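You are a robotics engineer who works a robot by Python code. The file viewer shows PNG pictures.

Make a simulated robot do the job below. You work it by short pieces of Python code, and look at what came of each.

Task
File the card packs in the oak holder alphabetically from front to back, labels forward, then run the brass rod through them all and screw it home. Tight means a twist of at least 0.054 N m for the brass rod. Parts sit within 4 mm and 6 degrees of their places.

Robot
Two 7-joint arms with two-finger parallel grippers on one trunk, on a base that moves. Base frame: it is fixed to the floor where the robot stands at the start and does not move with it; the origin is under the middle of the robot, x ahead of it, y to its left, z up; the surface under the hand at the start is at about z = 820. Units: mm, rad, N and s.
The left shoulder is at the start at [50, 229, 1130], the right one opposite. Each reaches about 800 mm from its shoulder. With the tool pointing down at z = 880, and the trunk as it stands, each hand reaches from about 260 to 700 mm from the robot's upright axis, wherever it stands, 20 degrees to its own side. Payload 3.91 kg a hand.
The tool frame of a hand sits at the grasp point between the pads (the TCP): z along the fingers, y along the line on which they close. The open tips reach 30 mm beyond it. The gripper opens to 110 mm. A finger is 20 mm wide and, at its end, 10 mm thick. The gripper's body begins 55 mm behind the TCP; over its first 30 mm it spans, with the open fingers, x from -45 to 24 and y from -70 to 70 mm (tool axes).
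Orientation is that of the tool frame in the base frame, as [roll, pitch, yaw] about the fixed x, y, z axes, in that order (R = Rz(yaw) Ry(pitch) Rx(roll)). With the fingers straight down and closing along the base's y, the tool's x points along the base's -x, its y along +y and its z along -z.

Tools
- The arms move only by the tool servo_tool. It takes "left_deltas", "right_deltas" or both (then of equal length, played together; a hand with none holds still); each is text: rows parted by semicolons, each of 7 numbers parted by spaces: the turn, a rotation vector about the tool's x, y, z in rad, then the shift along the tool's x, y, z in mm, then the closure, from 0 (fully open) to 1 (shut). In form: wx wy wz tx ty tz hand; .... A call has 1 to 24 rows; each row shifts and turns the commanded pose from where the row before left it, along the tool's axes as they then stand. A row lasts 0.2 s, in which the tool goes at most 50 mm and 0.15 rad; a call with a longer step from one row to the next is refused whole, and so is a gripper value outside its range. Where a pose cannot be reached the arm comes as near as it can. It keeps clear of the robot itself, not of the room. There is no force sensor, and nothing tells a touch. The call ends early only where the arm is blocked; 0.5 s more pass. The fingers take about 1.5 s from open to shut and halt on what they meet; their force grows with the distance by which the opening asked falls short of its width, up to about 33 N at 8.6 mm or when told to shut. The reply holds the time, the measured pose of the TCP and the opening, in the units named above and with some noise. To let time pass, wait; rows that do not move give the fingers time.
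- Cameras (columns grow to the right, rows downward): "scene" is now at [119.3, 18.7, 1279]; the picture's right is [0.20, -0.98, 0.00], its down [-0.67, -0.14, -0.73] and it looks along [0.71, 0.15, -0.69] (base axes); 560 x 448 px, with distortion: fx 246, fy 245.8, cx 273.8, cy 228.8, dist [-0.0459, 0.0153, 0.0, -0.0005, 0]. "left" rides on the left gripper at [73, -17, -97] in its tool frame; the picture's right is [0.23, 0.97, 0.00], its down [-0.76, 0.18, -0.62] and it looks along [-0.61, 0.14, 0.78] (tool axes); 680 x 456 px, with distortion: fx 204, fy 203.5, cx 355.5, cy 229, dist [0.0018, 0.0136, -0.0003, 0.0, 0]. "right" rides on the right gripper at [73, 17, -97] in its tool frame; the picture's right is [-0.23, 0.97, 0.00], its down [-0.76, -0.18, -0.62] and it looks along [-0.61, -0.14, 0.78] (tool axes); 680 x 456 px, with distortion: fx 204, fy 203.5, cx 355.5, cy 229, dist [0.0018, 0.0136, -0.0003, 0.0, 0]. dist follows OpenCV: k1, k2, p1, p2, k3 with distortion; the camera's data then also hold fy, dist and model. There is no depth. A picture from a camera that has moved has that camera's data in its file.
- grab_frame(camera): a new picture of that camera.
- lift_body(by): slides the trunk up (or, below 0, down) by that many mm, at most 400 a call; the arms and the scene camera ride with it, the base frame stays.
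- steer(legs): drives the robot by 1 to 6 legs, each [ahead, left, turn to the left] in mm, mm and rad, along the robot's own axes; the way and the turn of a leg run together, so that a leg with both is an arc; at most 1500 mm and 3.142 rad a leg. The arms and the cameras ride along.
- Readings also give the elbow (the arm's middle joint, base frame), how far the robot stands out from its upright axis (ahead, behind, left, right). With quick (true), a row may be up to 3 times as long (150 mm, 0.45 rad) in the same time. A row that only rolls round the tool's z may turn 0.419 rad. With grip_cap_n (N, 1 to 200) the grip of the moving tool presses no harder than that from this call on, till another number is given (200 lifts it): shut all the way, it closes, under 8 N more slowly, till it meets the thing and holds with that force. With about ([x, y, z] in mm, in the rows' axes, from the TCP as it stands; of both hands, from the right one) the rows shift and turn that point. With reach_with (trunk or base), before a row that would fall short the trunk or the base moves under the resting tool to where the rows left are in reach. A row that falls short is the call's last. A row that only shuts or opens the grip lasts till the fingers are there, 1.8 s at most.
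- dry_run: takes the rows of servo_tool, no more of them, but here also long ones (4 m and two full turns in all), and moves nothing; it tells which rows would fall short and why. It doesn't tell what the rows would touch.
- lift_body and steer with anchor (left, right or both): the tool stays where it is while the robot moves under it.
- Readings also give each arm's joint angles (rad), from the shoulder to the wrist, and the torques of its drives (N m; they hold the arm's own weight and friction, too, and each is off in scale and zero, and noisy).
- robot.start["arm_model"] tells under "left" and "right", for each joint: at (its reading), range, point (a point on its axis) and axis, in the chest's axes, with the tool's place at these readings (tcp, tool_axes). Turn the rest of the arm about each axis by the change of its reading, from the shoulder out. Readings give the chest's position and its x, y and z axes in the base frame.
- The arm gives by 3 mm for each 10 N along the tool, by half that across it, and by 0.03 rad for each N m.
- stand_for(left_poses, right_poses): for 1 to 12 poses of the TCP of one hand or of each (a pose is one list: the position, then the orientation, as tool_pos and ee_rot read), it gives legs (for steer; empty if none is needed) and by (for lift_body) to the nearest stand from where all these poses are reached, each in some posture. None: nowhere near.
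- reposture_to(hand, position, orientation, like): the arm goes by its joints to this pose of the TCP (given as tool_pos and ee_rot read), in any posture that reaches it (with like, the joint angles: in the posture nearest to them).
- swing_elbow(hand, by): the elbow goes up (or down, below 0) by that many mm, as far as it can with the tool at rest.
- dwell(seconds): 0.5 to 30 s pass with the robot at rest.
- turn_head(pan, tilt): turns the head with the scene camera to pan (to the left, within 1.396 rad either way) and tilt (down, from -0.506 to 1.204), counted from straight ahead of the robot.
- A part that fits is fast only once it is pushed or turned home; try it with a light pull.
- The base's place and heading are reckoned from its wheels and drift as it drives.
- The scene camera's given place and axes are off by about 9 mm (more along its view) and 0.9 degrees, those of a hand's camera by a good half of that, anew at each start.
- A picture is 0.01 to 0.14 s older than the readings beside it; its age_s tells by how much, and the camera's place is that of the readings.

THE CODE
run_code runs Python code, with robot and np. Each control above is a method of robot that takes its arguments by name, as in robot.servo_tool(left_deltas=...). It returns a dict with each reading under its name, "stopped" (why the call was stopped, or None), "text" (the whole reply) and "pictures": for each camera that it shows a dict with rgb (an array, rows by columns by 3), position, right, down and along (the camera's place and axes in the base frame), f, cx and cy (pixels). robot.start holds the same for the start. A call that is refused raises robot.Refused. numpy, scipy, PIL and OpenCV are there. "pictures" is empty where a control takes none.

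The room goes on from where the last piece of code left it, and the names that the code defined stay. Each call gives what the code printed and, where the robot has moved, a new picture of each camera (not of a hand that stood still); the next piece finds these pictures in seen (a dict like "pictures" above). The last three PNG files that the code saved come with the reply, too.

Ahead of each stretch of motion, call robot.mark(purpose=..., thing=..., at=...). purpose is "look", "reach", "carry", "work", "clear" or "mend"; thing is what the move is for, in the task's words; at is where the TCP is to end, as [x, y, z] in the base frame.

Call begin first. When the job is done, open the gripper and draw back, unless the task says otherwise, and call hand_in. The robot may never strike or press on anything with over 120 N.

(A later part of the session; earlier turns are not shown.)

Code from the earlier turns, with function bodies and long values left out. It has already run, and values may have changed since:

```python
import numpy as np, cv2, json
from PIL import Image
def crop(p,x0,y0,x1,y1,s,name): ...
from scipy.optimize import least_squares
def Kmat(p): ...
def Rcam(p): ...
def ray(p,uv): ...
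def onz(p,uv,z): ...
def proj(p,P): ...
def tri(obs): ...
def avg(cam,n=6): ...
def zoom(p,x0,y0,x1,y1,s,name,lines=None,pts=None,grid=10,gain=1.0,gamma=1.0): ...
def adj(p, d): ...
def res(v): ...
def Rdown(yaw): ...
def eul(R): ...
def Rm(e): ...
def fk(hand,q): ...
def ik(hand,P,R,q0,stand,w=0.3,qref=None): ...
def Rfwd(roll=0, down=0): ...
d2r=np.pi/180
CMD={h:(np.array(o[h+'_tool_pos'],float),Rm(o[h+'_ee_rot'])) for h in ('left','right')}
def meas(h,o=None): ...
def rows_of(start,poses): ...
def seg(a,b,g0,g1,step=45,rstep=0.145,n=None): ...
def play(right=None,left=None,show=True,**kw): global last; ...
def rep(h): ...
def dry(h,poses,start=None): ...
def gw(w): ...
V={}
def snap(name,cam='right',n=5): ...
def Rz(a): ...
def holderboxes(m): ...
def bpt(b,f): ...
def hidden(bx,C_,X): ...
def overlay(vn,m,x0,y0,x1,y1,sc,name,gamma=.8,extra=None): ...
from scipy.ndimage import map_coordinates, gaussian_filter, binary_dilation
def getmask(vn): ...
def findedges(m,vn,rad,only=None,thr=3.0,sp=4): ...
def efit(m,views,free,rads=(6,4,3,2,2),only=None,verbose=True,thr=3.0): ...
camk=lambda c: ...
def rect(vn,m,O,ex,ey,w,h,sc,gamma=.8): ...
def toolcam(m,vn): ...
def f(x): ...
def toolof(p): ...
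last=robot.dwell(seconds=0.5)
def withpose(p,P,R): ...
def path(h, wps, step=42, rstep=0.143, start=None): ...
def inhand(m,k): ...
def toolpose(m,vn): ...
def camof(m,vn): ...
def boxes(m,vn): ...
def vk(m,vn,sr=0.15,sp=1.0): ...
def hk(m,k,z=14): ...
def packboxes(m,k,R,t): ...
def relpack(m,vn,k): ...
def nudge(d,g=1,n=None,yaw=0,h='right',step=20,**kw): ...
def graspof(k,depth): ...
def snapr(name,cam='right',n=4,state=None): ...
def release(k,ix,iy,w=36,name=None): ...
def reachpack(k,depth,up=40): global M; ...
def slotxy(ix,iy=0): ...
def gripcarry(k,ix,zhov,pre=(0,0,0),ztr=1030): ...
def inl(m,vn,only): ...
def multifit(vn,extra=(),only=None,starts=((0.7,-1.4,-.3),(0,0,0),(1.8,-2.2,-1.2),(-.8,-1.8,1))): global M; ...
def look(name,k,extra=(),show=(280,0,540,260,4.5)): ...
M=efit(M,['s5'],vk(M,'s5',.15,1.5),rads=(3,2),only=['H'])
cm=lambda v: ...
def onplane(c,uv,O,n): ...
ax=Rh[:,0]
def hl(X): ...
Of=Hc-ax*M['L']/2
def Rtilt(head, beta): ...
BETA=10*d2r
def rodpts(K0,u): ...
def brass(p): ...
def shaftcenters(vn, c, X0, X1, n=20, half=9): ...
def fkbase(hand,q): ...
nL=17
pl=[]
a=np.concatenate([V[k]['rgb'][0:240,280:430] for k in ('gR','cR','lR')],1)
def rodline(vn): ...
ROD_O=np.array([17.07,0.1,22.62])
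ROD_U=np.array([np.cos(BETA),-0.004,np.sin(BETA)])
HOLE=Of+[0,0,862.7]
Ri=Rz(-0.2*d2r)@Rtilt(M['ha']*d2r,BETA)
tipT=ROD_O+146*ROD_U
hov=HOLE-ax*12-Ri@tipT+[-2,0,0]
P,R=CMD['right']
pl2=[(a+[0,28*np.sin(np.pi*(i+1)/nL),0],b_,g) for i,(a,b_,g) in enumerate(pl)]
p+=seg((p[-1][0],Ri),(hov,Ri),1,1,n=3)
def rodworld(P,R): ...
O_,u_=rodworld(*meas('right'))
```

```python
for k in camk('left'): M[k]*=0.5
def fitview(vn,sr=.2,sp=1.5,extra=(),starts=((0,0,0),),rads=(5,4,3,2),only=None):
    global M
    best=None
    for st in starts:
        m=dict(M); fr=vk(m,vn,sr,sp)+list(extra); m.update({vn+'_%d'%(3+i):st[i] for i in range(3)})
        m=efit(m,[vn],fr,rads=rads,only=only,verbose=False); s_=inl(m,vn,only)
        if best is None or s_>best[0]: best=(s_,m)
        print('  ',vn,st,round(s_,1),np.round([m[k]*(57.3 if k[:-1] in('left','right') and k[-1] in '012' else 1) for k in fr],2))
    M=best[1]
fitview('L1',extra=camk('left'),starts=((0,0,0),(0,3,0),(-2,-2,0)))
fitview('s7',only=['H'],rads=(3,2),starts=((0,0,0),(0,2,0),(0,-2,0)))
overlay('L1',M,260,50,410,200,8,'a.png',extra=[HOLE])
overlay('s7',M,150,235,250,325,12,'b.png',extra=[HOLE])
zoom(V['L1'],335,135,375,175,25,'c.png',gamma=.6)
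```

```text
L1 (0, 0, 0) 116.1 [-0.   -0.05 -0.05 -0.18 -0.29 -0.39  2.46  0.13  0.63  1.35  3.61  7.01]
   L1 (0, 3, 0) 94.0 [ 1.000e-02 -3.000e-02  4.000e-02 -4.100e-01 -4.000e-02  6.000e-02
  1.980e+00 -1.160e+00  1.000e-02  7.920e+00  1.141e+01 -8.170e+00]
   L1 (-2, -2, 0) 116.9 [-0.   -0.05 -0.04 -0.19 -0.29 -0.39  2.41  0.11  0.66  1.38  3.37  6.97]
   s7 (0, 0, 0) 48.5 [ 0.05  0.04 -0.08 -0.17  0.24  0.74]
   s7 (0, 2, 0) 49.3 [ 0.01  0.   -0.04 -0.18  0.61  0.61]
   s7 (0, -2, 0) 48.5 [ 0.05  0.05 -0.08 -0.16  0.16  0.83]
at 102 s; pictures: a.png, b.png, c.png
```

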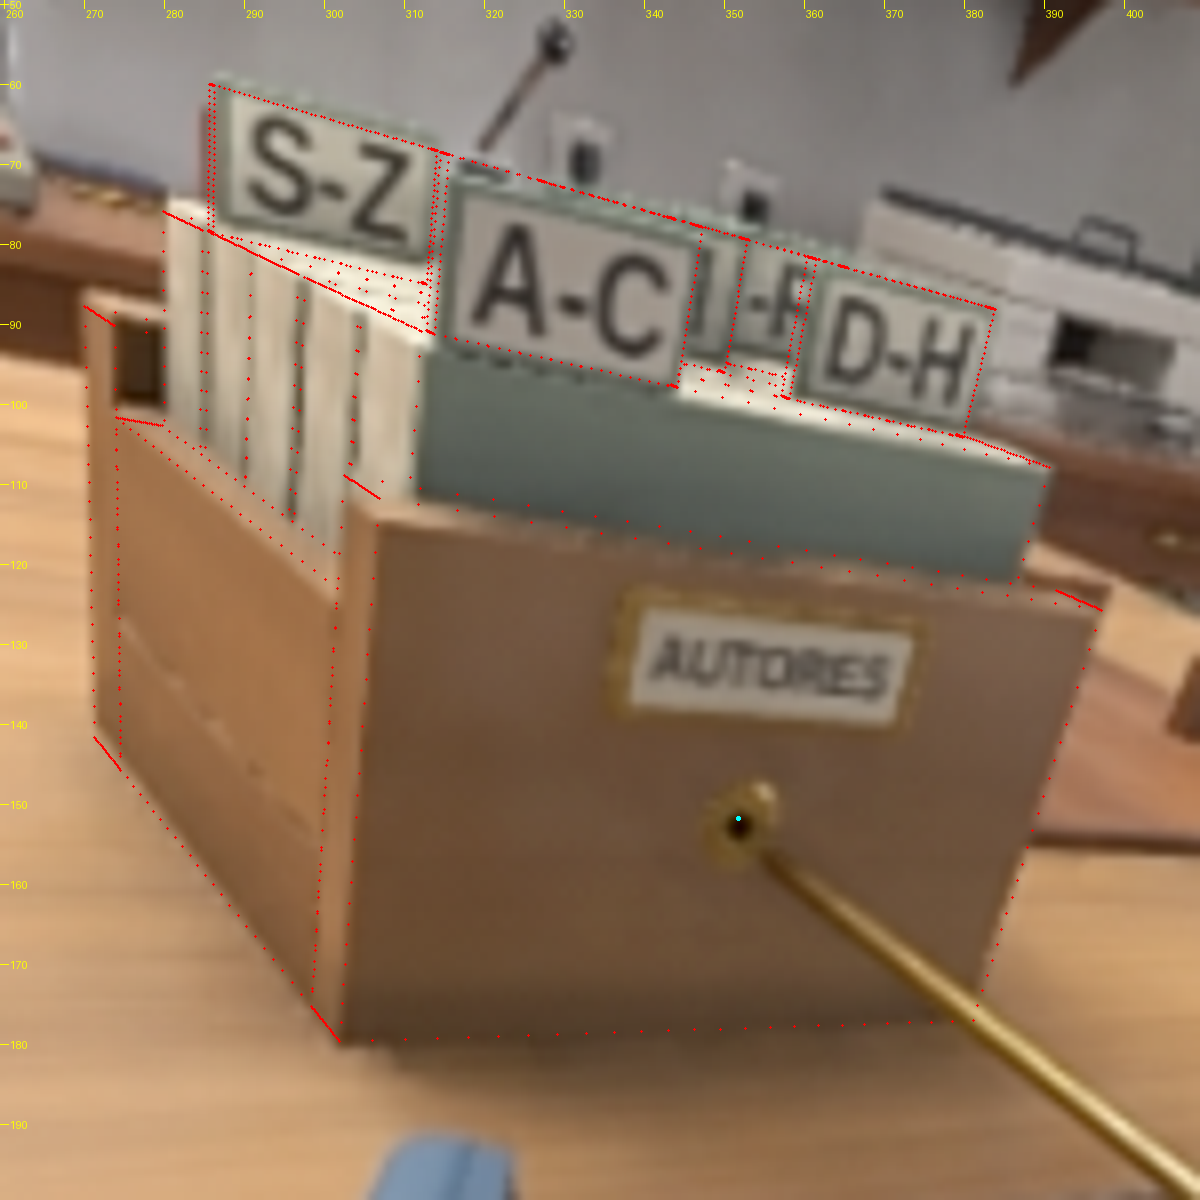

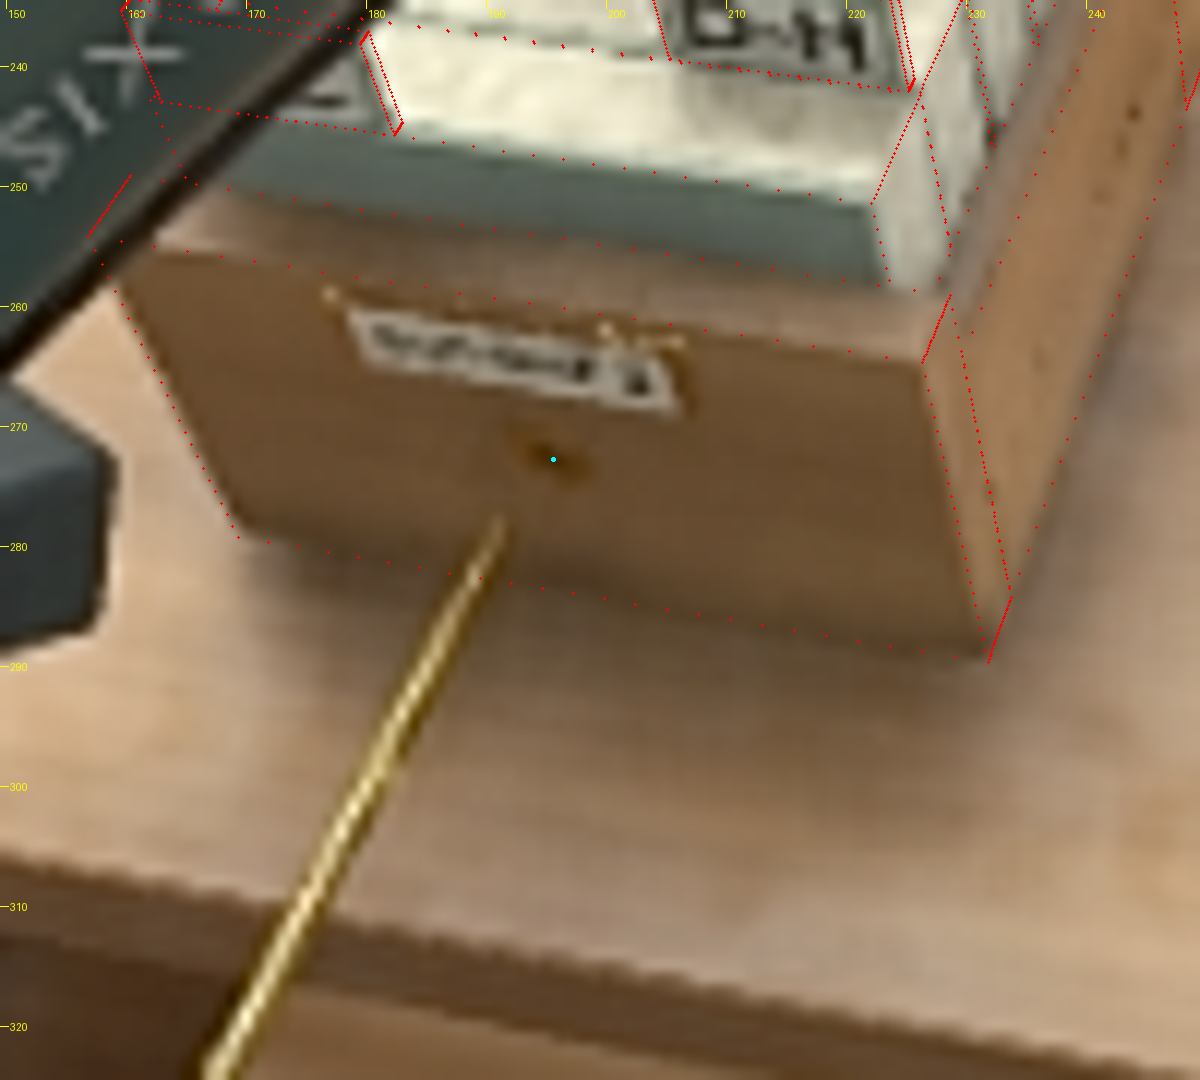

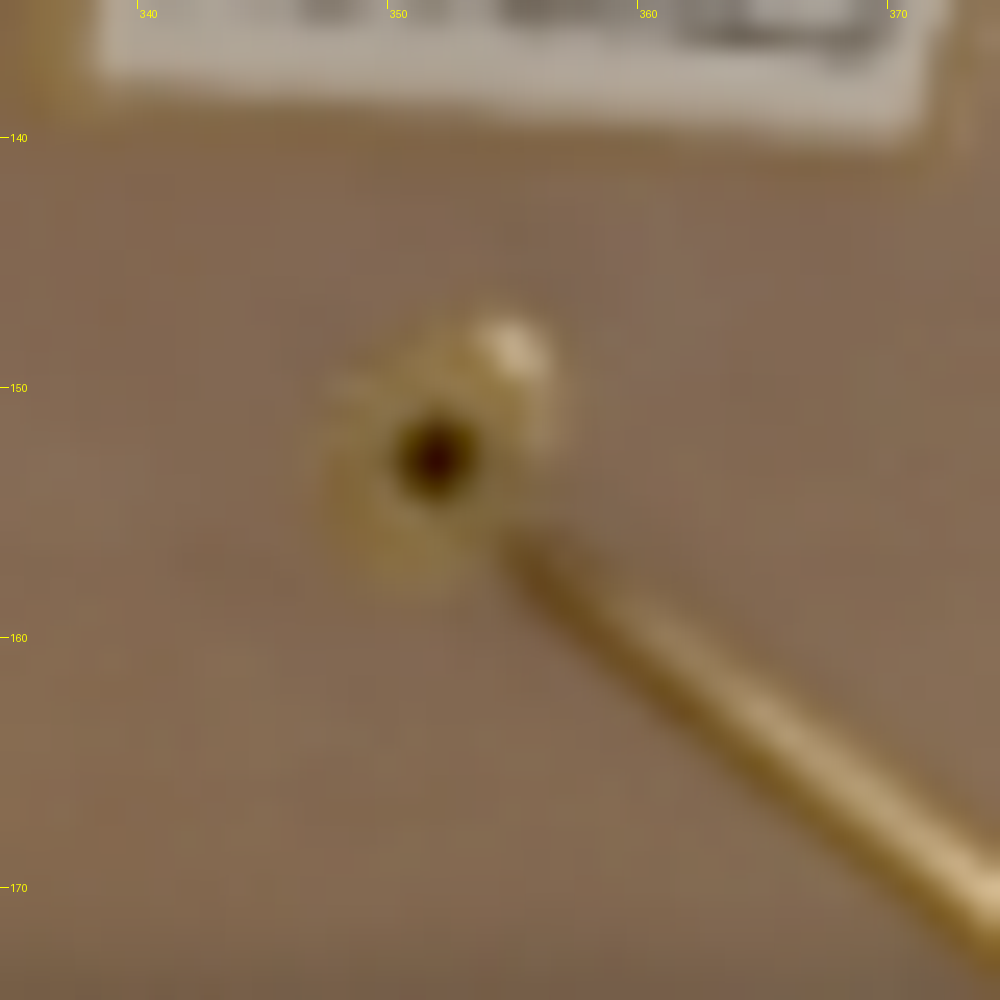

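```python
def hp(m,x,y,z): return np.array([m['hx'],m['hy'],0])+Rz(m['ha']*d2r)@[x,y,z]
L2,W2_=M['L']/2,M['W']/2; xi=-L2+M['tf']
man=[((-L2,W2_,821),(302,180.1)),((-L2,-W2_,821),(381.4,177.6)),((-L2,W2_,M['ze']),(307.1,114.6)),((-L2,-W2_,M['ze']),(397.9,125.2)),((L2,W2_,M['ze']),(269.8,86)),((L2,W2_,821),(271.6,139.8)),
 ((xi+124.2,63.5,925.5),(280.4,74.4)),((xi+.3,-62.5,925.5),(390.5,108.5)),((xi+.3,62.5,925.5),(313.5,92.6)),((-L2-.5,0,862.7),(352,152.9))]
for i in range(6): M['L1_%d'%i]=0.
def f(x):
    m=dict(M); m.update(zip(camk('left'),x)); c=camof(m,'L1')
    return np.r_[np.concatenate([proj(c,hp(m,*X))[0]-uv for X,uv in man])/.4,x[:3]/0.007,x[3:]/4]
so=least_squares(f,np.zeros(6),x_scale=[.01]*3+[3]*3); print(np.degrees(so.x[:3]).round(2),so.x[3:].round(1),(so.fun[:20]*.4).round(1))
M.update(zip(camk('left'),so.x))
M=efit(M,['L1'],camk('left')+vk(M,'L1'),rads=(1.5,1.5),only=['H'])
overlay('L1',M,260,50,410,200,8,'a.png',extra=[HOLE])
def lineplane(vn,X0,X1,holeuv,n=14,half=6,show=False):
    c=camof(M,vn); off=np.array(holeuv)-proj(c,HOLE-ax*.5)[0] if holeuv else 0
    sc=shaftcenters(vn,c,X0,X1,n,half); uv=np.array([x[0] for x in sc])-off
    d=ray(c,uv); nrm=np.linalg.svd(d)[2][-1]; res=d@nrm*c['f']
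    ok=np.abs(res)<max(.35,1.5*res.std()); nrm=np.linalg.svd(d[ok])[2][-1]
    print(vn,'hole px off',np.round(off,2),'res',(d@nrm*c['f']).round(1),[float(x[1]) for x in sc])
    return nrm,c['position']
def rod3d(pl_):
    N=np.array([x[0] for x in pl_]); u=np.cross(N[0],N[1]); u/=np.linalg.norm(u); u*=np.sign(u@ax)
    X=np.linalg.solve(np.vstack([N,ax]),[N[0]@pl_[0][1],N[1]@pl_[1][1],ax@HOLE]); Rh=Rz(M['ha']*d2r)
    d=Rh.T@(X-HOLE); ul=Rh.T@u; print('at face: dy %.2f dz %.2f; yaw %.2f, rise %.2f deg'%(d[1],d[2],np.degrees(ul[1]),np.degrees(ul[2])),'planes',N.round(2).tolist()); return d,ul
pls=[lineplane('L1',O_+u_*12,O_+u_*132,(352,152.9)),lineplane('s7',O_+u_*30,O_+u_*135,(195.4,272.6),half=5)]
rod3d(pls)
print(tri([(camof(M,'L1'),(355,156)),(camof(M,'s7'),(191.3,277.7))]))
```

```text
[0.6  0.15 0.26] [ 2.3 -6.2  1.6] [ 0.4  0.4 -0.4 -0.8  0.3 -0.5 -0.4  1.1  0.4 -0.1  0.   0.1 -0.2 -0.1
  0.7 -0.3 -0.9  0.2  0.2 -0.2]
{'L1': (133, 0.22)}
left0 0.34(0.25), left1 0.09(0.17), left2 0.09(0.17), left3 3.40(1.21), left4 -8.26(1.51), left5 1.59(1.15), L1_0 -0.01(0.14), L1_1 -0.03(0.16), L1_2 -0.01(0.14), L1_3 0.06(1.00), L1_4 -0.22(1.06), L1_5 0.04(0.99)
L1 hole px off [ 0.3  -0.26] res [ 0.9  1.  -0.9 -0.8 -0.8 -0.8  0.4  0.2  0.5  0.4  0.3  0.  -0.  -0.3] [5.5, 6.25, 2.25, 2.25, 1.75, 2.0, 4.5, 4.25, 5.5, 5.5, 4.75, 4.25, 4.25, 3.25]
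s7 hole px off [-0.11 -0.37] res [ 0.1 -0.2 -0.3 -0.   0.2  0.2  0.2  0.8  0.1 -0.  -0.  -0.1 -0.1 -0. ] [5.0, 5.0, 5.25, 5.0, 5.5, 4.25, 3.75, 1.75, 4.25, 3.5, 4.0, 4.5, 4.5, 4.25]
at face: dy 1.82 dz 0.11; yaw -0.38, rise -0.16 deg planes [[-0.0, -0.49, 0.87], [-0.01, -0.88, -0.47]]
(array([412.2621281 , 240.41110833, 864.04445951]), [array([-0., -0.]), array([0., 0.])])
at 102 s; pictures: a.png
```

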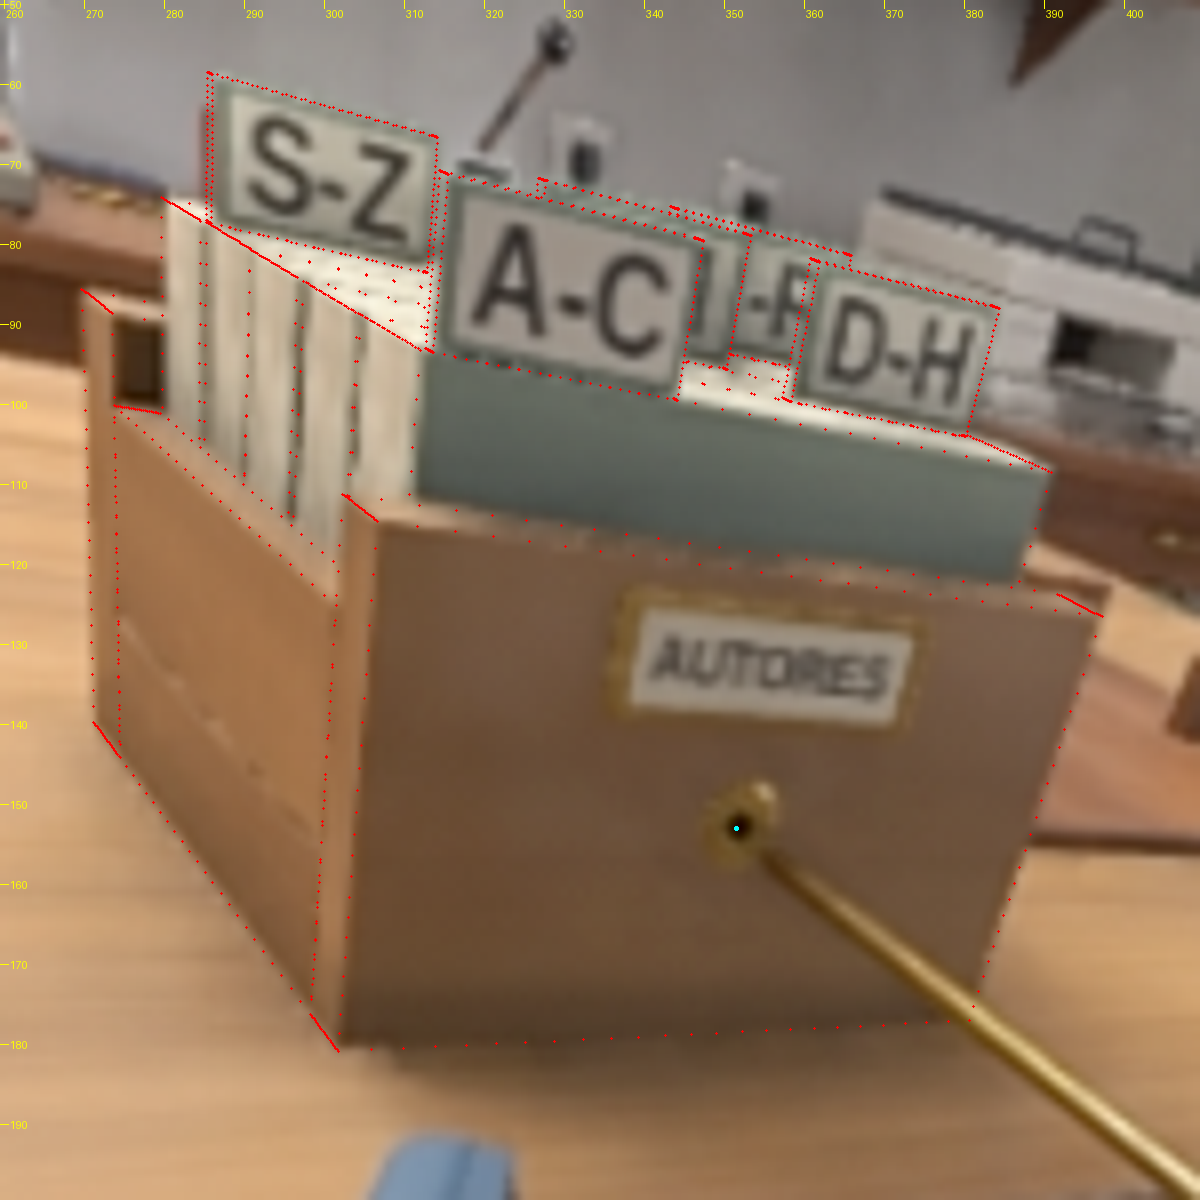

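```python
def shaftcenters(vn,c,X0,X1,n=20,half=9):
    img=V[vn]['rgb'].astype(float); out=[]; Hh,Ww=img.shape[:2]
    for X in np.linspace(X0,X1,n):
        uv=proj(c,X)[0]; tg=proj(c,X+(X1-X0)*1e-3)[0]-uv; tg/=np.linalg.norm(tg); N=np.array([-tg[1],tg[0]])
        if not(half<uv[0]<Ww-half and 2<uv[1]<Hh-6): continue
        ds=np.arange(-half,half+.01,.125); G=uv+ds[:,None]*N
        pr=np.stack([np.mean([map_coordinates(img[...,ch],[G[:,1]+k*tg[1],G[:,0]+k*tg[0]],order=3) for k in(-1,0,1)],0) for ch in range(3)],1)
        bg=np.linspace(pr[:6].mean(0),pr[-6:].mean(0),len(pr)); e=np.linalg.norm(pr-bg,axis=1); i=np.where(e>min(18,.45*e.max()))[0]
        out.append((uv+N*(ds[i[0]]+ds[i[-1]])/2,ds[i[-1]]-ds[i[0]]))
    return out
pls=[lineplane('L1',O_+u_*12,O_+u_*132,(352,152.9)),lineplane('s7',O_+u_*30,O_+u_*135,(195.4,272.6),half=5)]
d,ul=rod3d(pls)
```

```text
L1 hole px off [ 0.3  -0.26] res [ 0.1  0.1 -0.8  0.  -0.4  0.1  0.1 -0.6  0.4  0.3  0.2  0.  -0.2 -1. ] [6.375, 4.625, 5.875, 5.125, 4.375, 5.25, 5.375, 4.75, 7.25, 4.0, 3.75, 4.125, 3.625, 1.875]
s7 hole px off [-0.11 -0.37] res [ 0.   1.1  0.1 -0.2 -0.   0.4 -0.1 -0.  -0.1 -0.2 -0.1 -0.  -0.   0.3] [6.125, 8.375, 6.5, 5.0, 4.75, 5.875, 3.75, 4.125, 3.375, 4.25, 4.125, 3.875, 3.625, 2.625]
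at face: dy 2.14 dz -0.01; yaw 0.15, rise -0.36 deg planes [[0.0, -0.48, 0.88], [-0.01, -0.88, -0.47]]
at 102 s; pictures: none, as the robot has not moved
```

```python
def rodlook(tag,s0=12,s1=132,zs=True):
    global O_,u_
    snapr('L'+tag,'left'); snapr('s'+tag,'scene',5); snapr('R'+tag)
    for a,b_ in (('L'+tag,'L1'),('s'+tag,'s7')):
        vk(M,a); M.update({a+'_%d'%i:M[b_+'_%d'%i] for i in range(6)})
    O_,u_=rodworld(*meas('right')); print('tip by readings rel. hole',(O_+146*u_-HOLE).round(1))
    if zs:
        zoom(V['L'+tag],330,132,390,182,18,'a.png',gamma=.6); zoom(V['s'+tag],170,258,215,303,18,'b.png',gamma=.6)
robot.mark(purpose='work',thing='brass rod',at=[398,237,882])
P,R=CMD['right']
play(right=[(P+[4,-1.3,-0.1],R,1),(P+[8,-2.2,-0.2],R,1),(P+[10.5,-2.2,-0.2],R,1)])
rodlook('2')
```

```text
right t 103.2 pos [257.4 238.5 883.4] err [1.3 1.9 1.6] rot err deg [0.15 0.14 0.13] w 20.6 q [1.541, 0.297, -1.766, 2.032, -1.761, 1.557, 2.73] tq [11.48, 1.08, 5.44, 0.52, -0.11, 0.12, -0.17] elb [485.9, 95.9, 1120.8] chest [38.0, -20.4, 1135.9]
tip by readings rel. hole [-2.3  0.2  1. ]
at 103 s; pictures: scene, right, left, a.png, b.png
```

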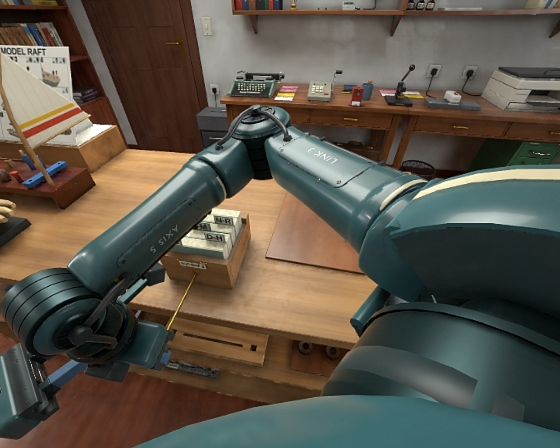

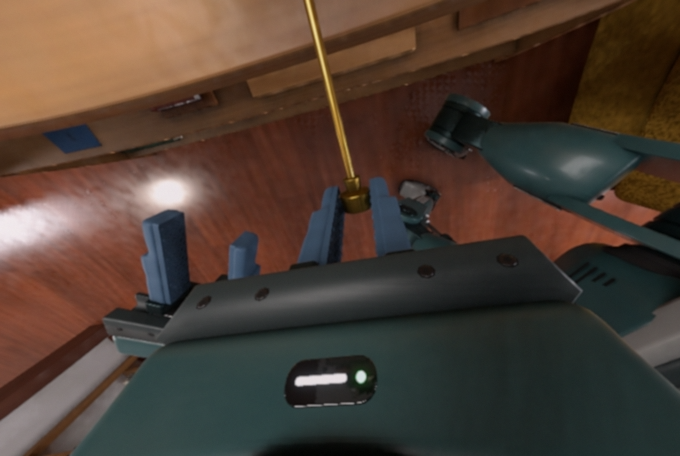

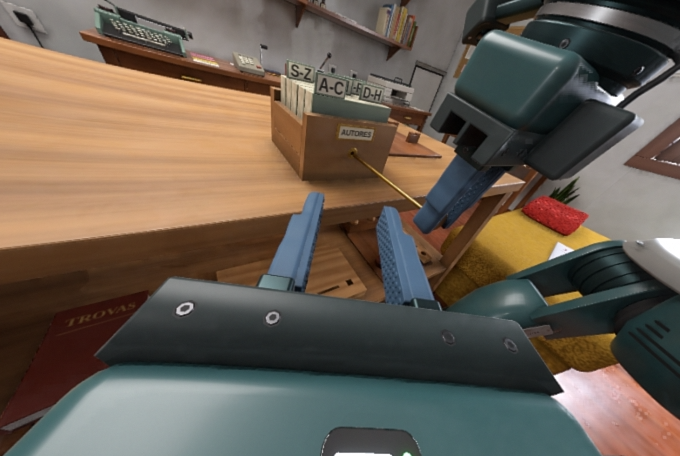

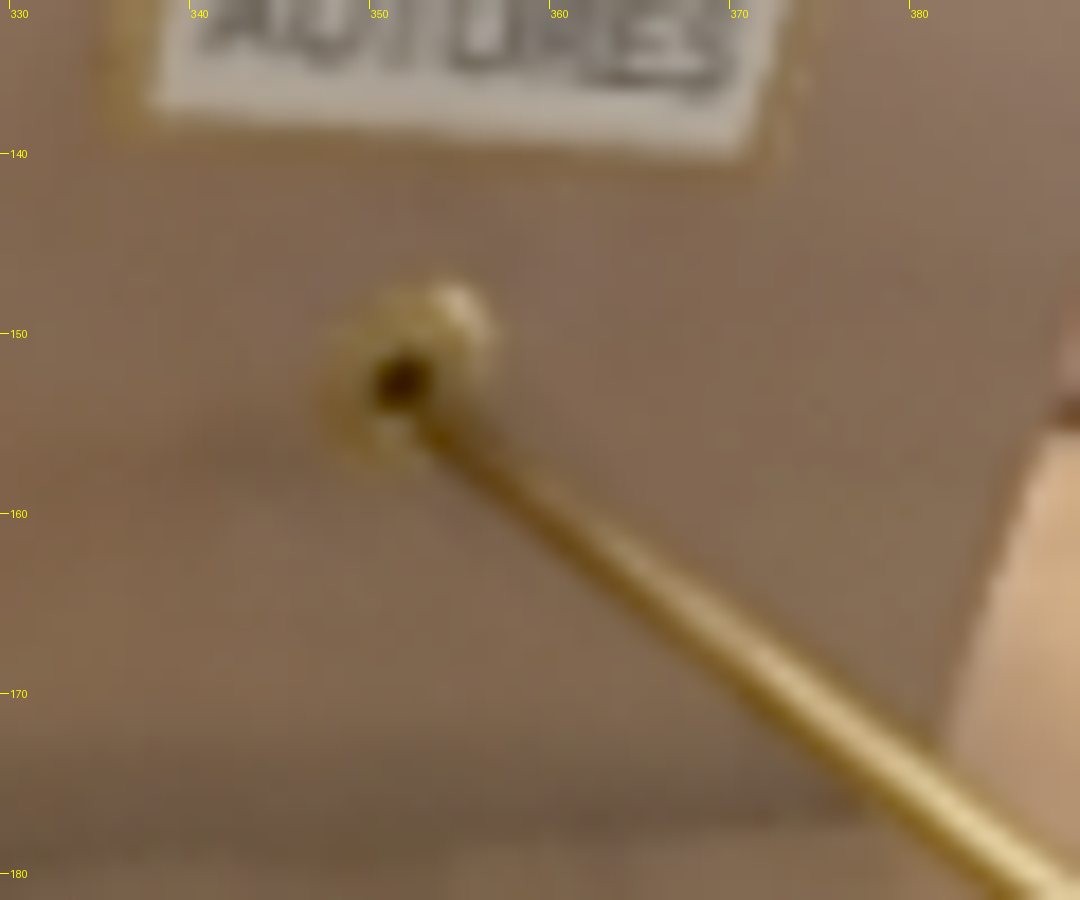

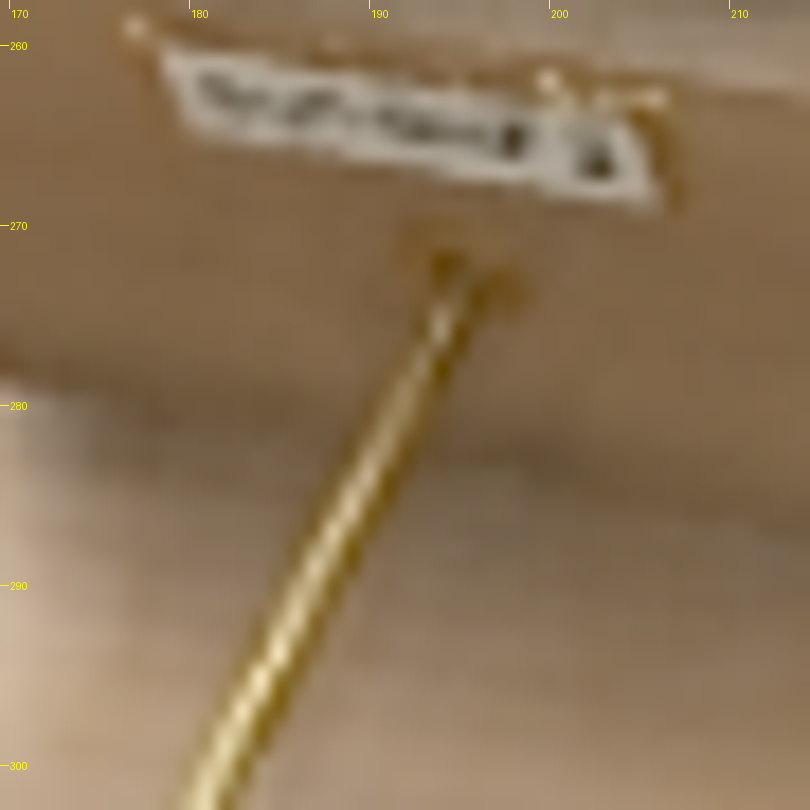

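```python
def labelshift(vn,ref,box):
    x0,y0,x1,y1=box; a=V[ref]['rgb'][y0:y1,x0:x1].mean(2).astype(np.float32); b_=V[vn]['rgb'][y0:y1,x0:x1].mean(2).astype(np.float32)
    w=np.eye(2,3,dtype=np.float32); cv2.findTransformECC(a,b_,w,cv2.MOTION_TRANSLATION,(3,100,1e-6),None,3); return w[:,2]
def rodmeasure(tag,sL=(12,132),sS=(30,135)):
    hL=np.array([352,152.9])+labelshift('L'+tag,'L1',(290,100,378,143)); hS=np.array([195.4,272.6])+labelshift('s'+tag,'s7',(175,250,235,270))
    print(hL.round(2),hS.round(2))
    return rod3d([lineplane('L'+tag,O_+u_*sL[0],O_+u_*sL[1],tuple(hL),half=5),lineplane('s'+tag,O_+u_*sS[0],O_+u_*sS[1],tuple(hS),half=4.5)])
d,ul=rodmeasure('2',(12,125),(35,130))
```

```text
[351.94 152.9 ] [195.4 272.6]
L2 hole px off [ 0.56 -0.13] res [-0.2  0.2 -0.4  0.3  0.1  0.2  0.1  0.  -0.5 -0.2 -0.3 -0.   0.2  0.7] [4.75, 5.125, 5.625, 4.5, 4.375, 4.375, 4.375, 4.25, 3.875, 4.125, 3.75, 3.625, 3.125, 2.125]
s2 hole px off [-0.11 -0.36] res [ 0.3  0.3 -0.1 -0.  -0.5 -0.3 -0.3 -0.2 -0.2  0.   0.2  0.1 -0.2  0.3] [4.875, 4.625, 4.0, 4.125, 3.625, 4.0, 3.875, 3.875, 4.0, 3.875, 3.875, 3.625, 3.0, 1.625]
at face: dy -0.75 dz -1.39; yaw -0.52, rise -0.71 deg planes [[-0.0, 0.48, -0.88], [0.02, 0.88, 0.47]]
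at 103 s; pictures: none, as the robot has not moved
```

```python
P,R=CMD['right']
play(right=[(P+[0.5,0.5,1.1],R,1),(P+[2,0.5,1.1],R,1),(P+[5,0.5,1.1],R,1),(P+[8,0.5,1.1],R,1),(P+[11,0.5,1.1],R,1)])
rodlook('3'); d,ul=rodmeasure('3',(12,115),(35,120)); rodline('R3')
```

```text
right t 104.5 pos [268.6 239.  883.3] err [1.5 1.9 0.4] rot err deg [0.15 0.14 0.07] w 20.6 q [1.571, 0.323, -1.785, 2.035, -1.744, 1.534, 2.707] tq [11.95, 0.81, 5.4, 0.38, -0.1, 0.16, -0.18] elb [486.9, 90.9, 1130.7] chest [38.1, -20.4, 1134.9]
tip by readings rel. hole [8.9 0.5 0.9]
[351.92 152.9 ] [195.24 271.99]
L3 hole px off [ 0.49 -0.22] res [ 0.2 -0.1 -0.   0.  -0.1 -0.  -0.1 -0.3  0.5  0.6  0.3  0.  -0.  -0.6] [4.625, 4.5, 4.625, 4.25, 4.5, 4.375, 4.5, 5.5, 4.125, 3.5, 4.0, 3.625, 3.5, 2.0]
s3 hole px off [-0.05 -0.46] res [-1.  -0.1  0.1 -0.   0.   0.1  0.4  0.1 -0.1 -0.1 -0.2  0.  -0.1  0.2] [4.875, 4.125, 4.125, 3.875, 4.0, 3.875, 3.125, 3.875, 4.125, 3.75, 3.875, 3.875, 3.625, 2.625]
at face: dy 0.01 dz -0.54; yaw -0.05, rise -0.40 deg planes [[0.0, -0.48, 0.88], [-0.01, -0.88, -0.47]]
R3 y at collar 0.17, at tip -0.42 [9.5, 10.0, 9.75, 8.875, 7.375, 10.5, 11.375, 11.0]
at 105 s; pictures: scene, right, a.png, b.png
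```

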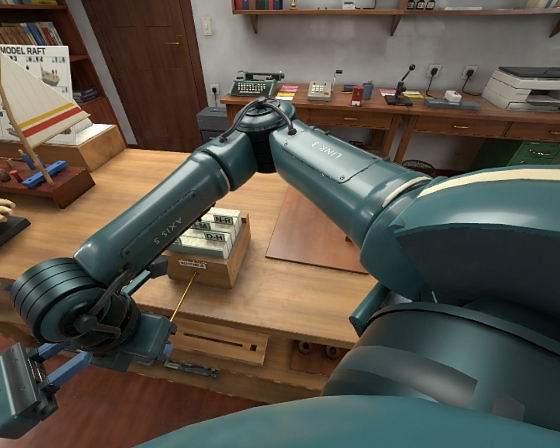

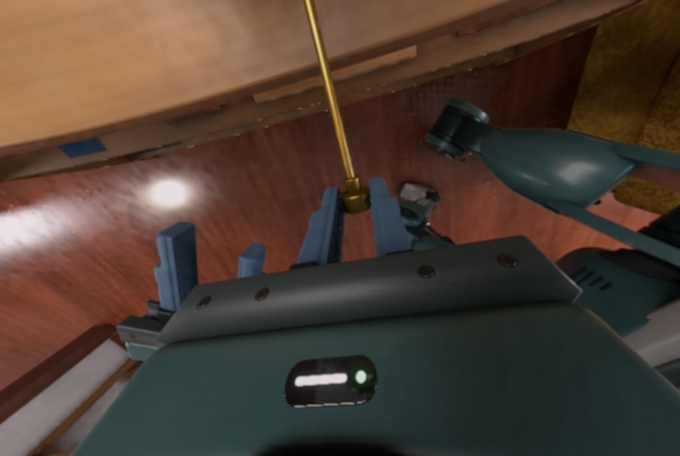

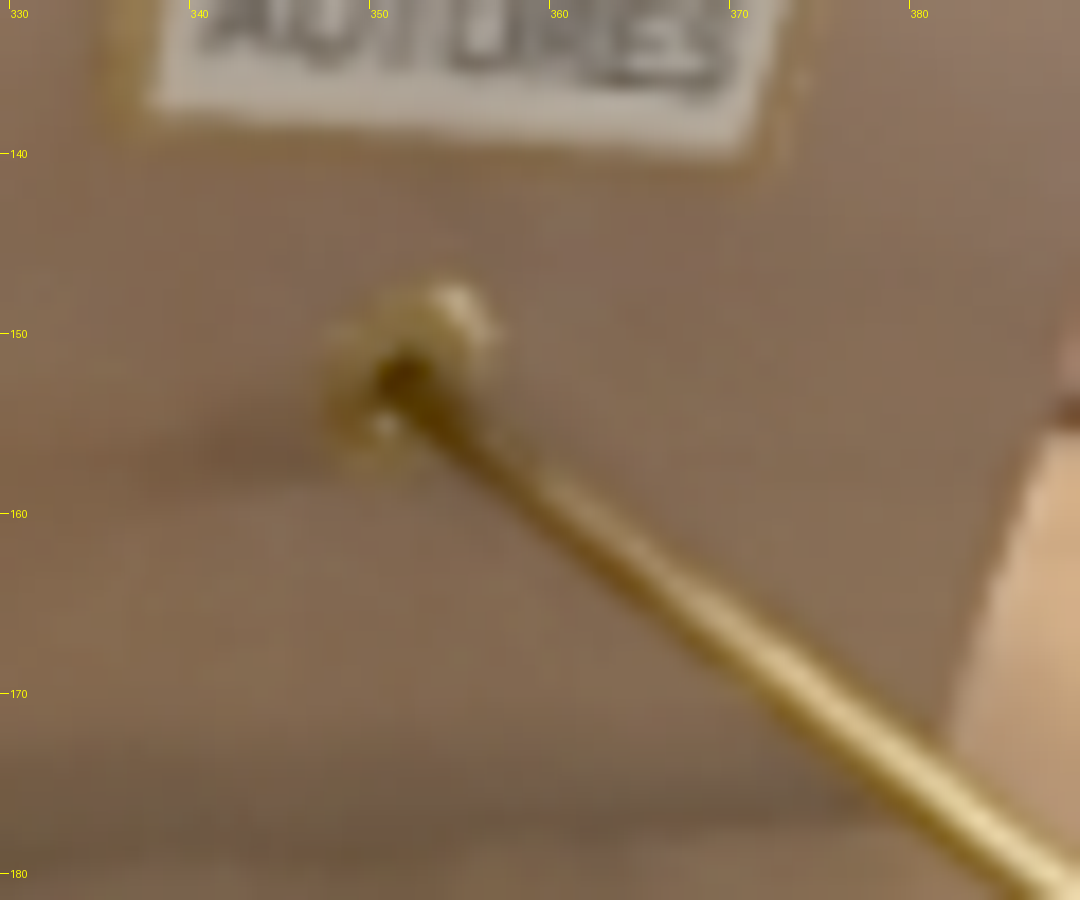

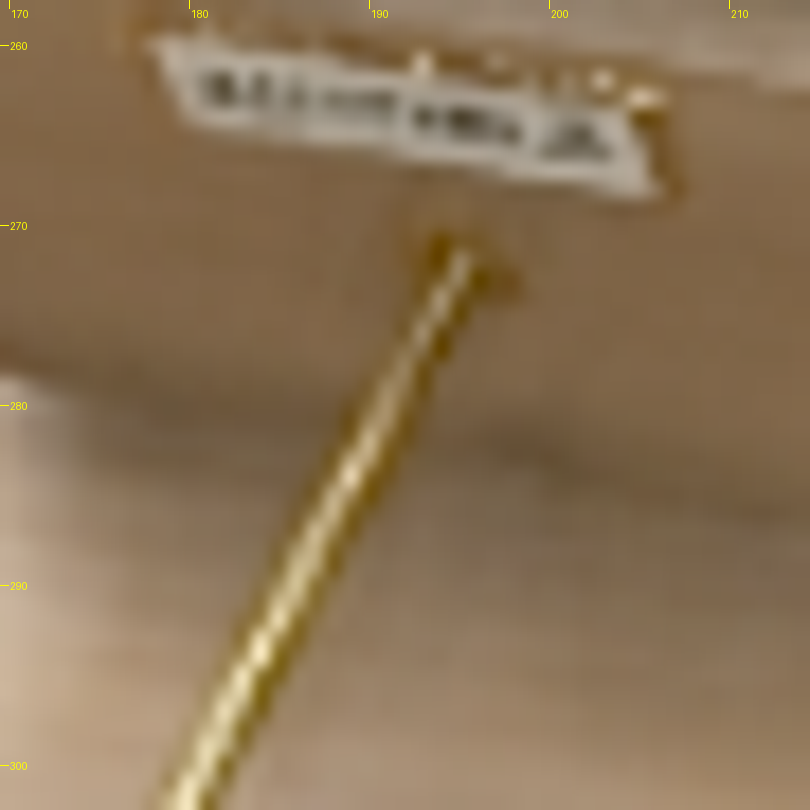

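```python
def feed(d,dy=0,dz=0,step=8):
    P,R=CMD['right']; return play(right=seg((P,R),(P+ax*d+[0,dy,dz],R),1,1,step=step))
feed(40)
e=meas('right')[0]-CMD['right'][0]
if e[0]>-0.8: feed(40)
rodlook('4',zs=False); rodline('R4')
fitview('R4',rads=(4,3,2),starts=((0,0,0),(1,-1.5,0)),only=['H','P5','DH'])
def rodrel(vn):
    P,R=toolpose(M,vn); O,u=rodworld(P,R); Rh=Rz(M['ha']*d2r); o_=Rh.T@(O-HOLE); ul=Rh.T@u
    print('collar end rel. hole',o_.round(2),'tip',(o_+146*ul).round(2)); return o_,ul
rodrel('R4')
overlay('R4',M,130,0,560,240,3,'a.png',extra=[HOLE]); zoom(V['L4'],260,50,440,220,6,'b.png')
```

```text
right t 106.0 pos [308.8 238.6 882.9] err [ 1.7  1.8 -0. ] rot err deg [0.15 0.09 0.07] w 20.6 q [1.58, 0.435, -1.796, 2.033, -1.756, 1.515, 2.595] tq [11.73, 1.0, 5.31, 0.4, -0.11, 0.07, -0.21] elb [514.0, 64.0, 1132.5] chest [38.0, -20.3, 1134.9]
right t 107.3 pos [349.1 237.6 882.7] err [ 2.   1.1 -0.2] rot err deg [0.15 0.14 0.07] w 20.6 q [1.588, 0.539, -1.803, 2.019, -1.765, 1.496, 2.477] tq [11.31, 0.46, 5.33, 0.2, -0.21, 0.1, -0.15] elb [527.5, 34.9, 1133.7] chest [38.1, -20.4, 1134.9]
tip by readings rel. hole [89.4 -0.9  0.3]
R4 y at collar -0.09, at tip 0.57 [7.875, 8.875, 8.5, 9.375, 9.0, 7.5, 9.875, 15.375]
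   R4 (0, 0, 0) 66.1 [-2.81  0.9   0.16 -0.61 -0.32  4.06]
   R4 (1, -1.5, 0) 52.9 [ 0.67  0.09  1.88 -0.03 -9.73  5.96]
collar end rel. hole [-57.61  -1.91   4.56] tip [88.37 -1.38  1.91]
at 107 s; pictures: scene, right, a.png, b.png
```

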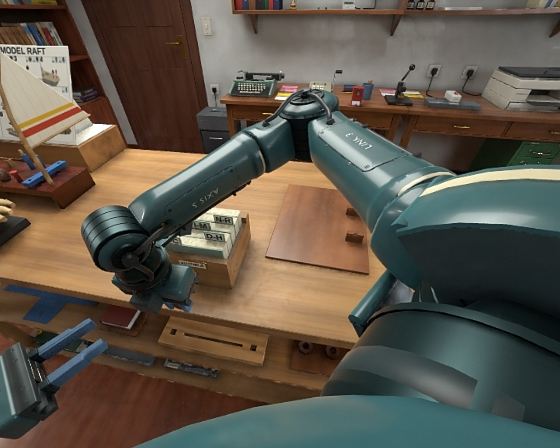

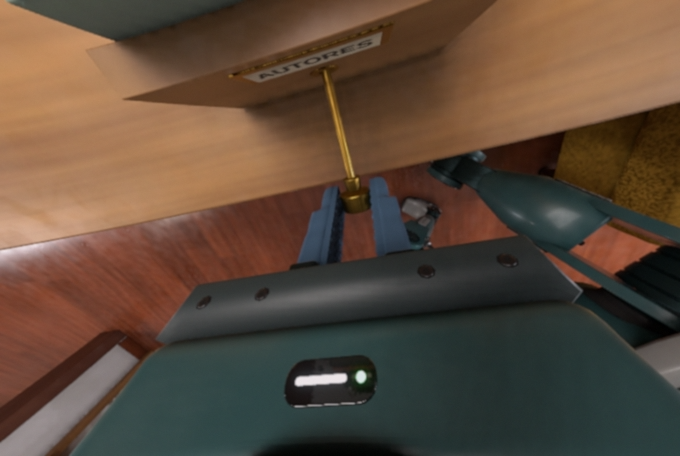

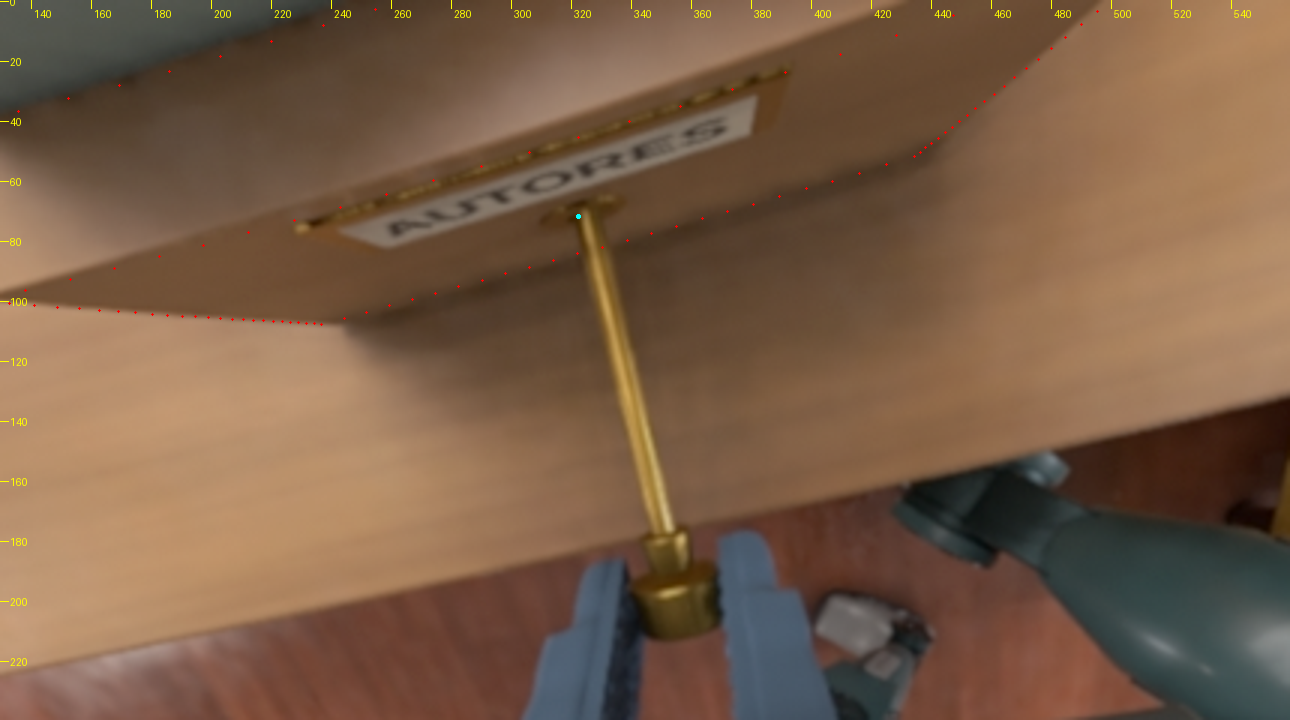

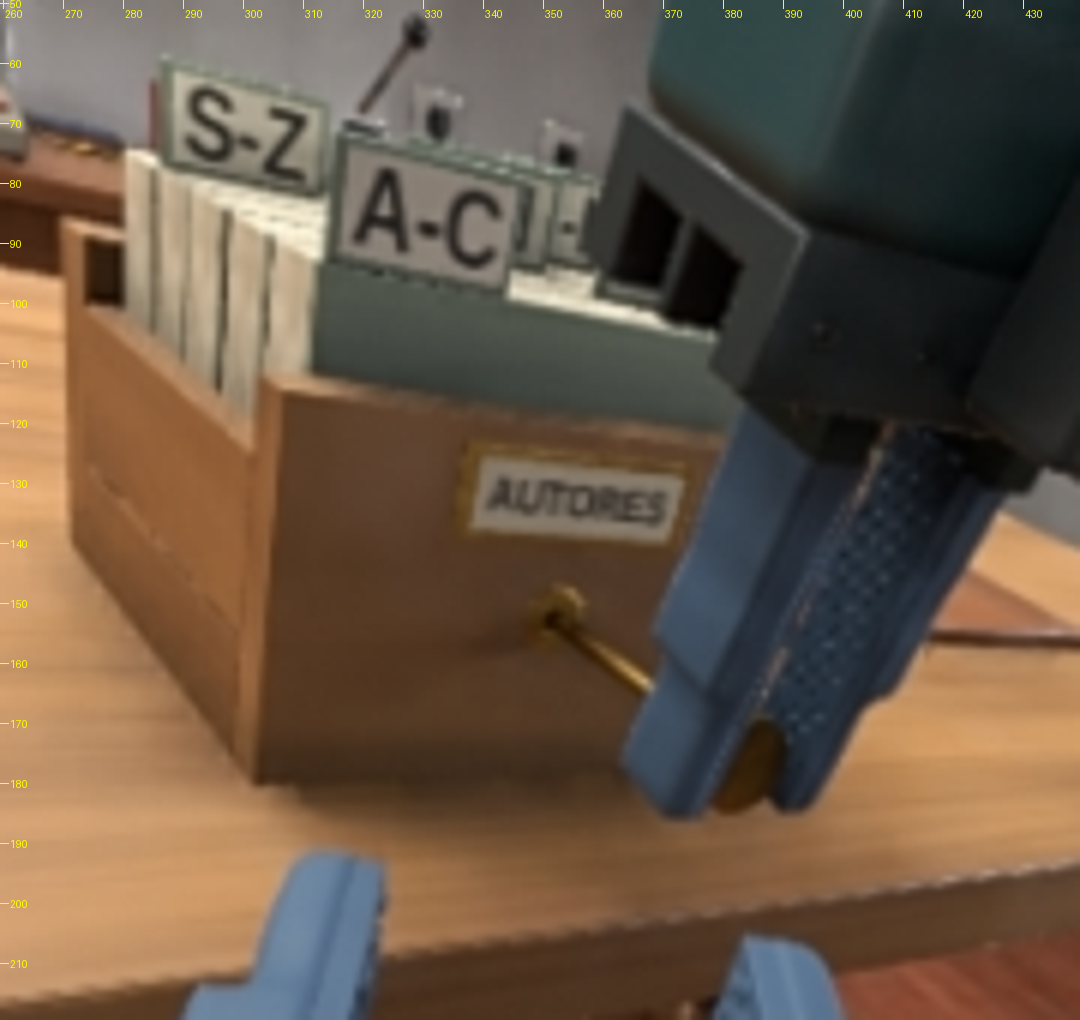

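```python
feed(42,dy=0.7)
e0=meas('right')[0]-CMD['right'][0]; rodlook('5',zs=False)
if e0[0]>0:
    feed(8,step=2.5); rodlook('6',zs=False)
zoom(V['R6'],270,120,440,230,7,'a.png',gamma=.7)
```

```text
right t 109.0 pos [392.3 237.  882.2] err [ 3.2  0.1 -0.7] rot err deg [0.15 0.14 0.07] w 20.6 q [1.593, 0.634, -1.808, 1.979, -1.772, 1.475, 2.346] tq [11.33, 0.37, 5.35, 0.12, -0.22, 0.09, -0.16] elb [541.5, 9.1, 1137.8] chest [38.0, -20.4, 1134.9]
tip by readings rel. hole [132.6  -1.5  -0.2]
right t 110.1 pos [399.1 237.  883.2] err [2.  0.1 0.3] rot err deg [0.15 0.14 0.07] w 20.6 q [1.593, 0.653, -1.808, 1.97, -1.772, 1.471, 2.32] tq [11.68, 0.9, 5.58, 0.17, -0.13, 0.11, -0.18] elb [546.2, 1.4, 1132.5] chest [38.1, -20.4, 1134.9]
tip by readings rel. hole [139.4  -1.5   0.8]
at 110 s; pictures: scene, right, a.png
```

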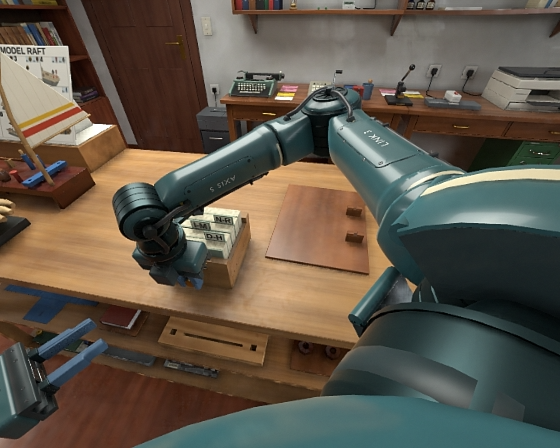

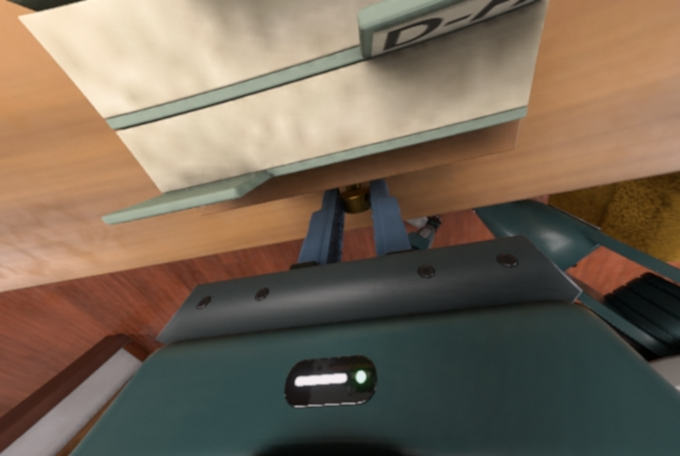

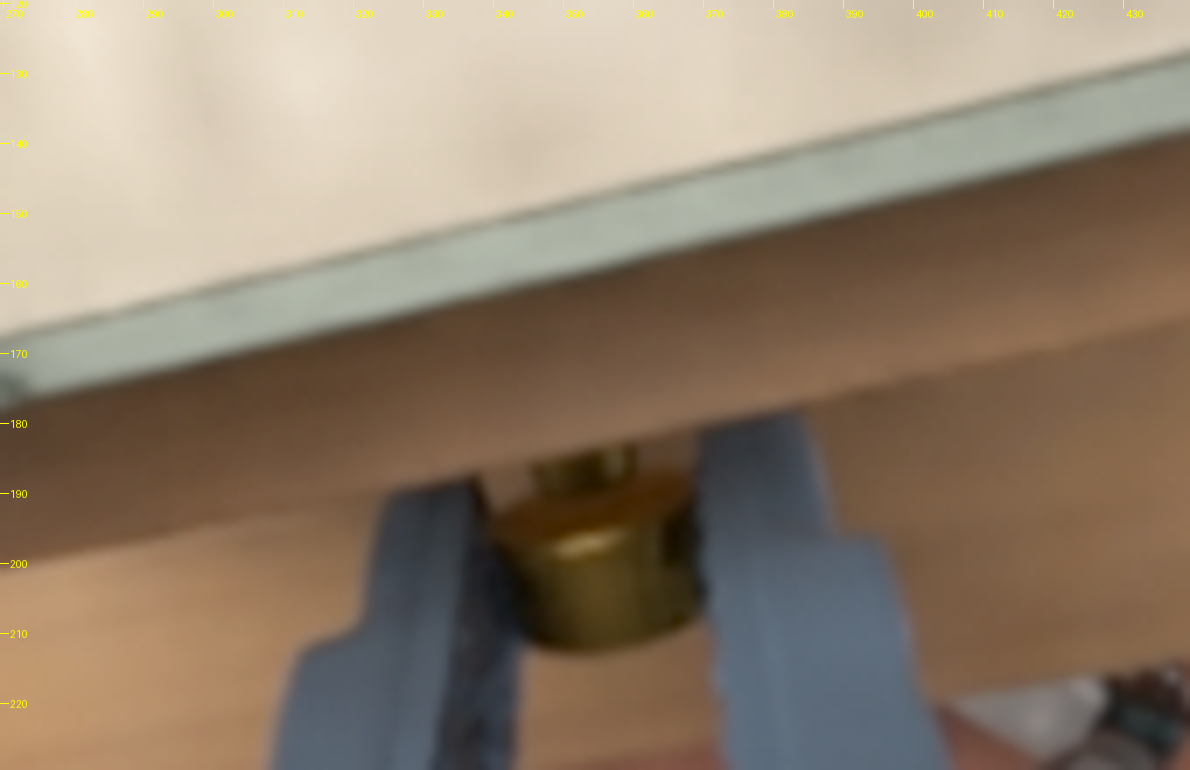

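```python
def fitR(vn):
    global M
    best=None
    for st in ((0,0,0),(1.2,0,0),(-1.2,0,0),(0,-1.2,0)):
        m=dict(M); fr=vk(m,vn,.1,1.5); m.update({vn+'_%d'%(3+i):st[i] for i in range(3)})
        m=efit(m,[vn],fr,rads=(5,3,2),only=['H','P5','DH'],verbose=False); s_=inl(m,vn,['H','P5','DH'])
        if best is None or s_>best[0]: best=(s_,m)
        print('  ',st,round(s_,1),np.round([m[k] for k in fr],2))
    M=best[1]; return rodrel(vn)
fitR('R6'); overlay('R6',M,0,0,600,260,2.2,'a.png',extra=[HOLE]); zoom(V['L6'],310,100,400,190,12,'b.png',gamma=.6)
```

```text
(0, 0, 0) 255.6 [-0.2   0.24 -0.02 -0.78  0.29 -0.1 ]
   (1.2, 0, 0) 122.9 [ 0.38  2.99 -0.26 -1.36  0.86  2.76]
   (-1.2, 0, 0) 294.5 [ 0.12  0.15 -0.18 -0.88  0.4  -0.43]
   (0, -1.2, 0) 266.6 [-0.15  0.1  -0.11 -0.67 -0.52  0.39]
collar end rel. hole [-7.62 -0.35  0.54] tip [138.38  -0.58  -0.19]
at 110 s; pictures: a.png, b.png
```

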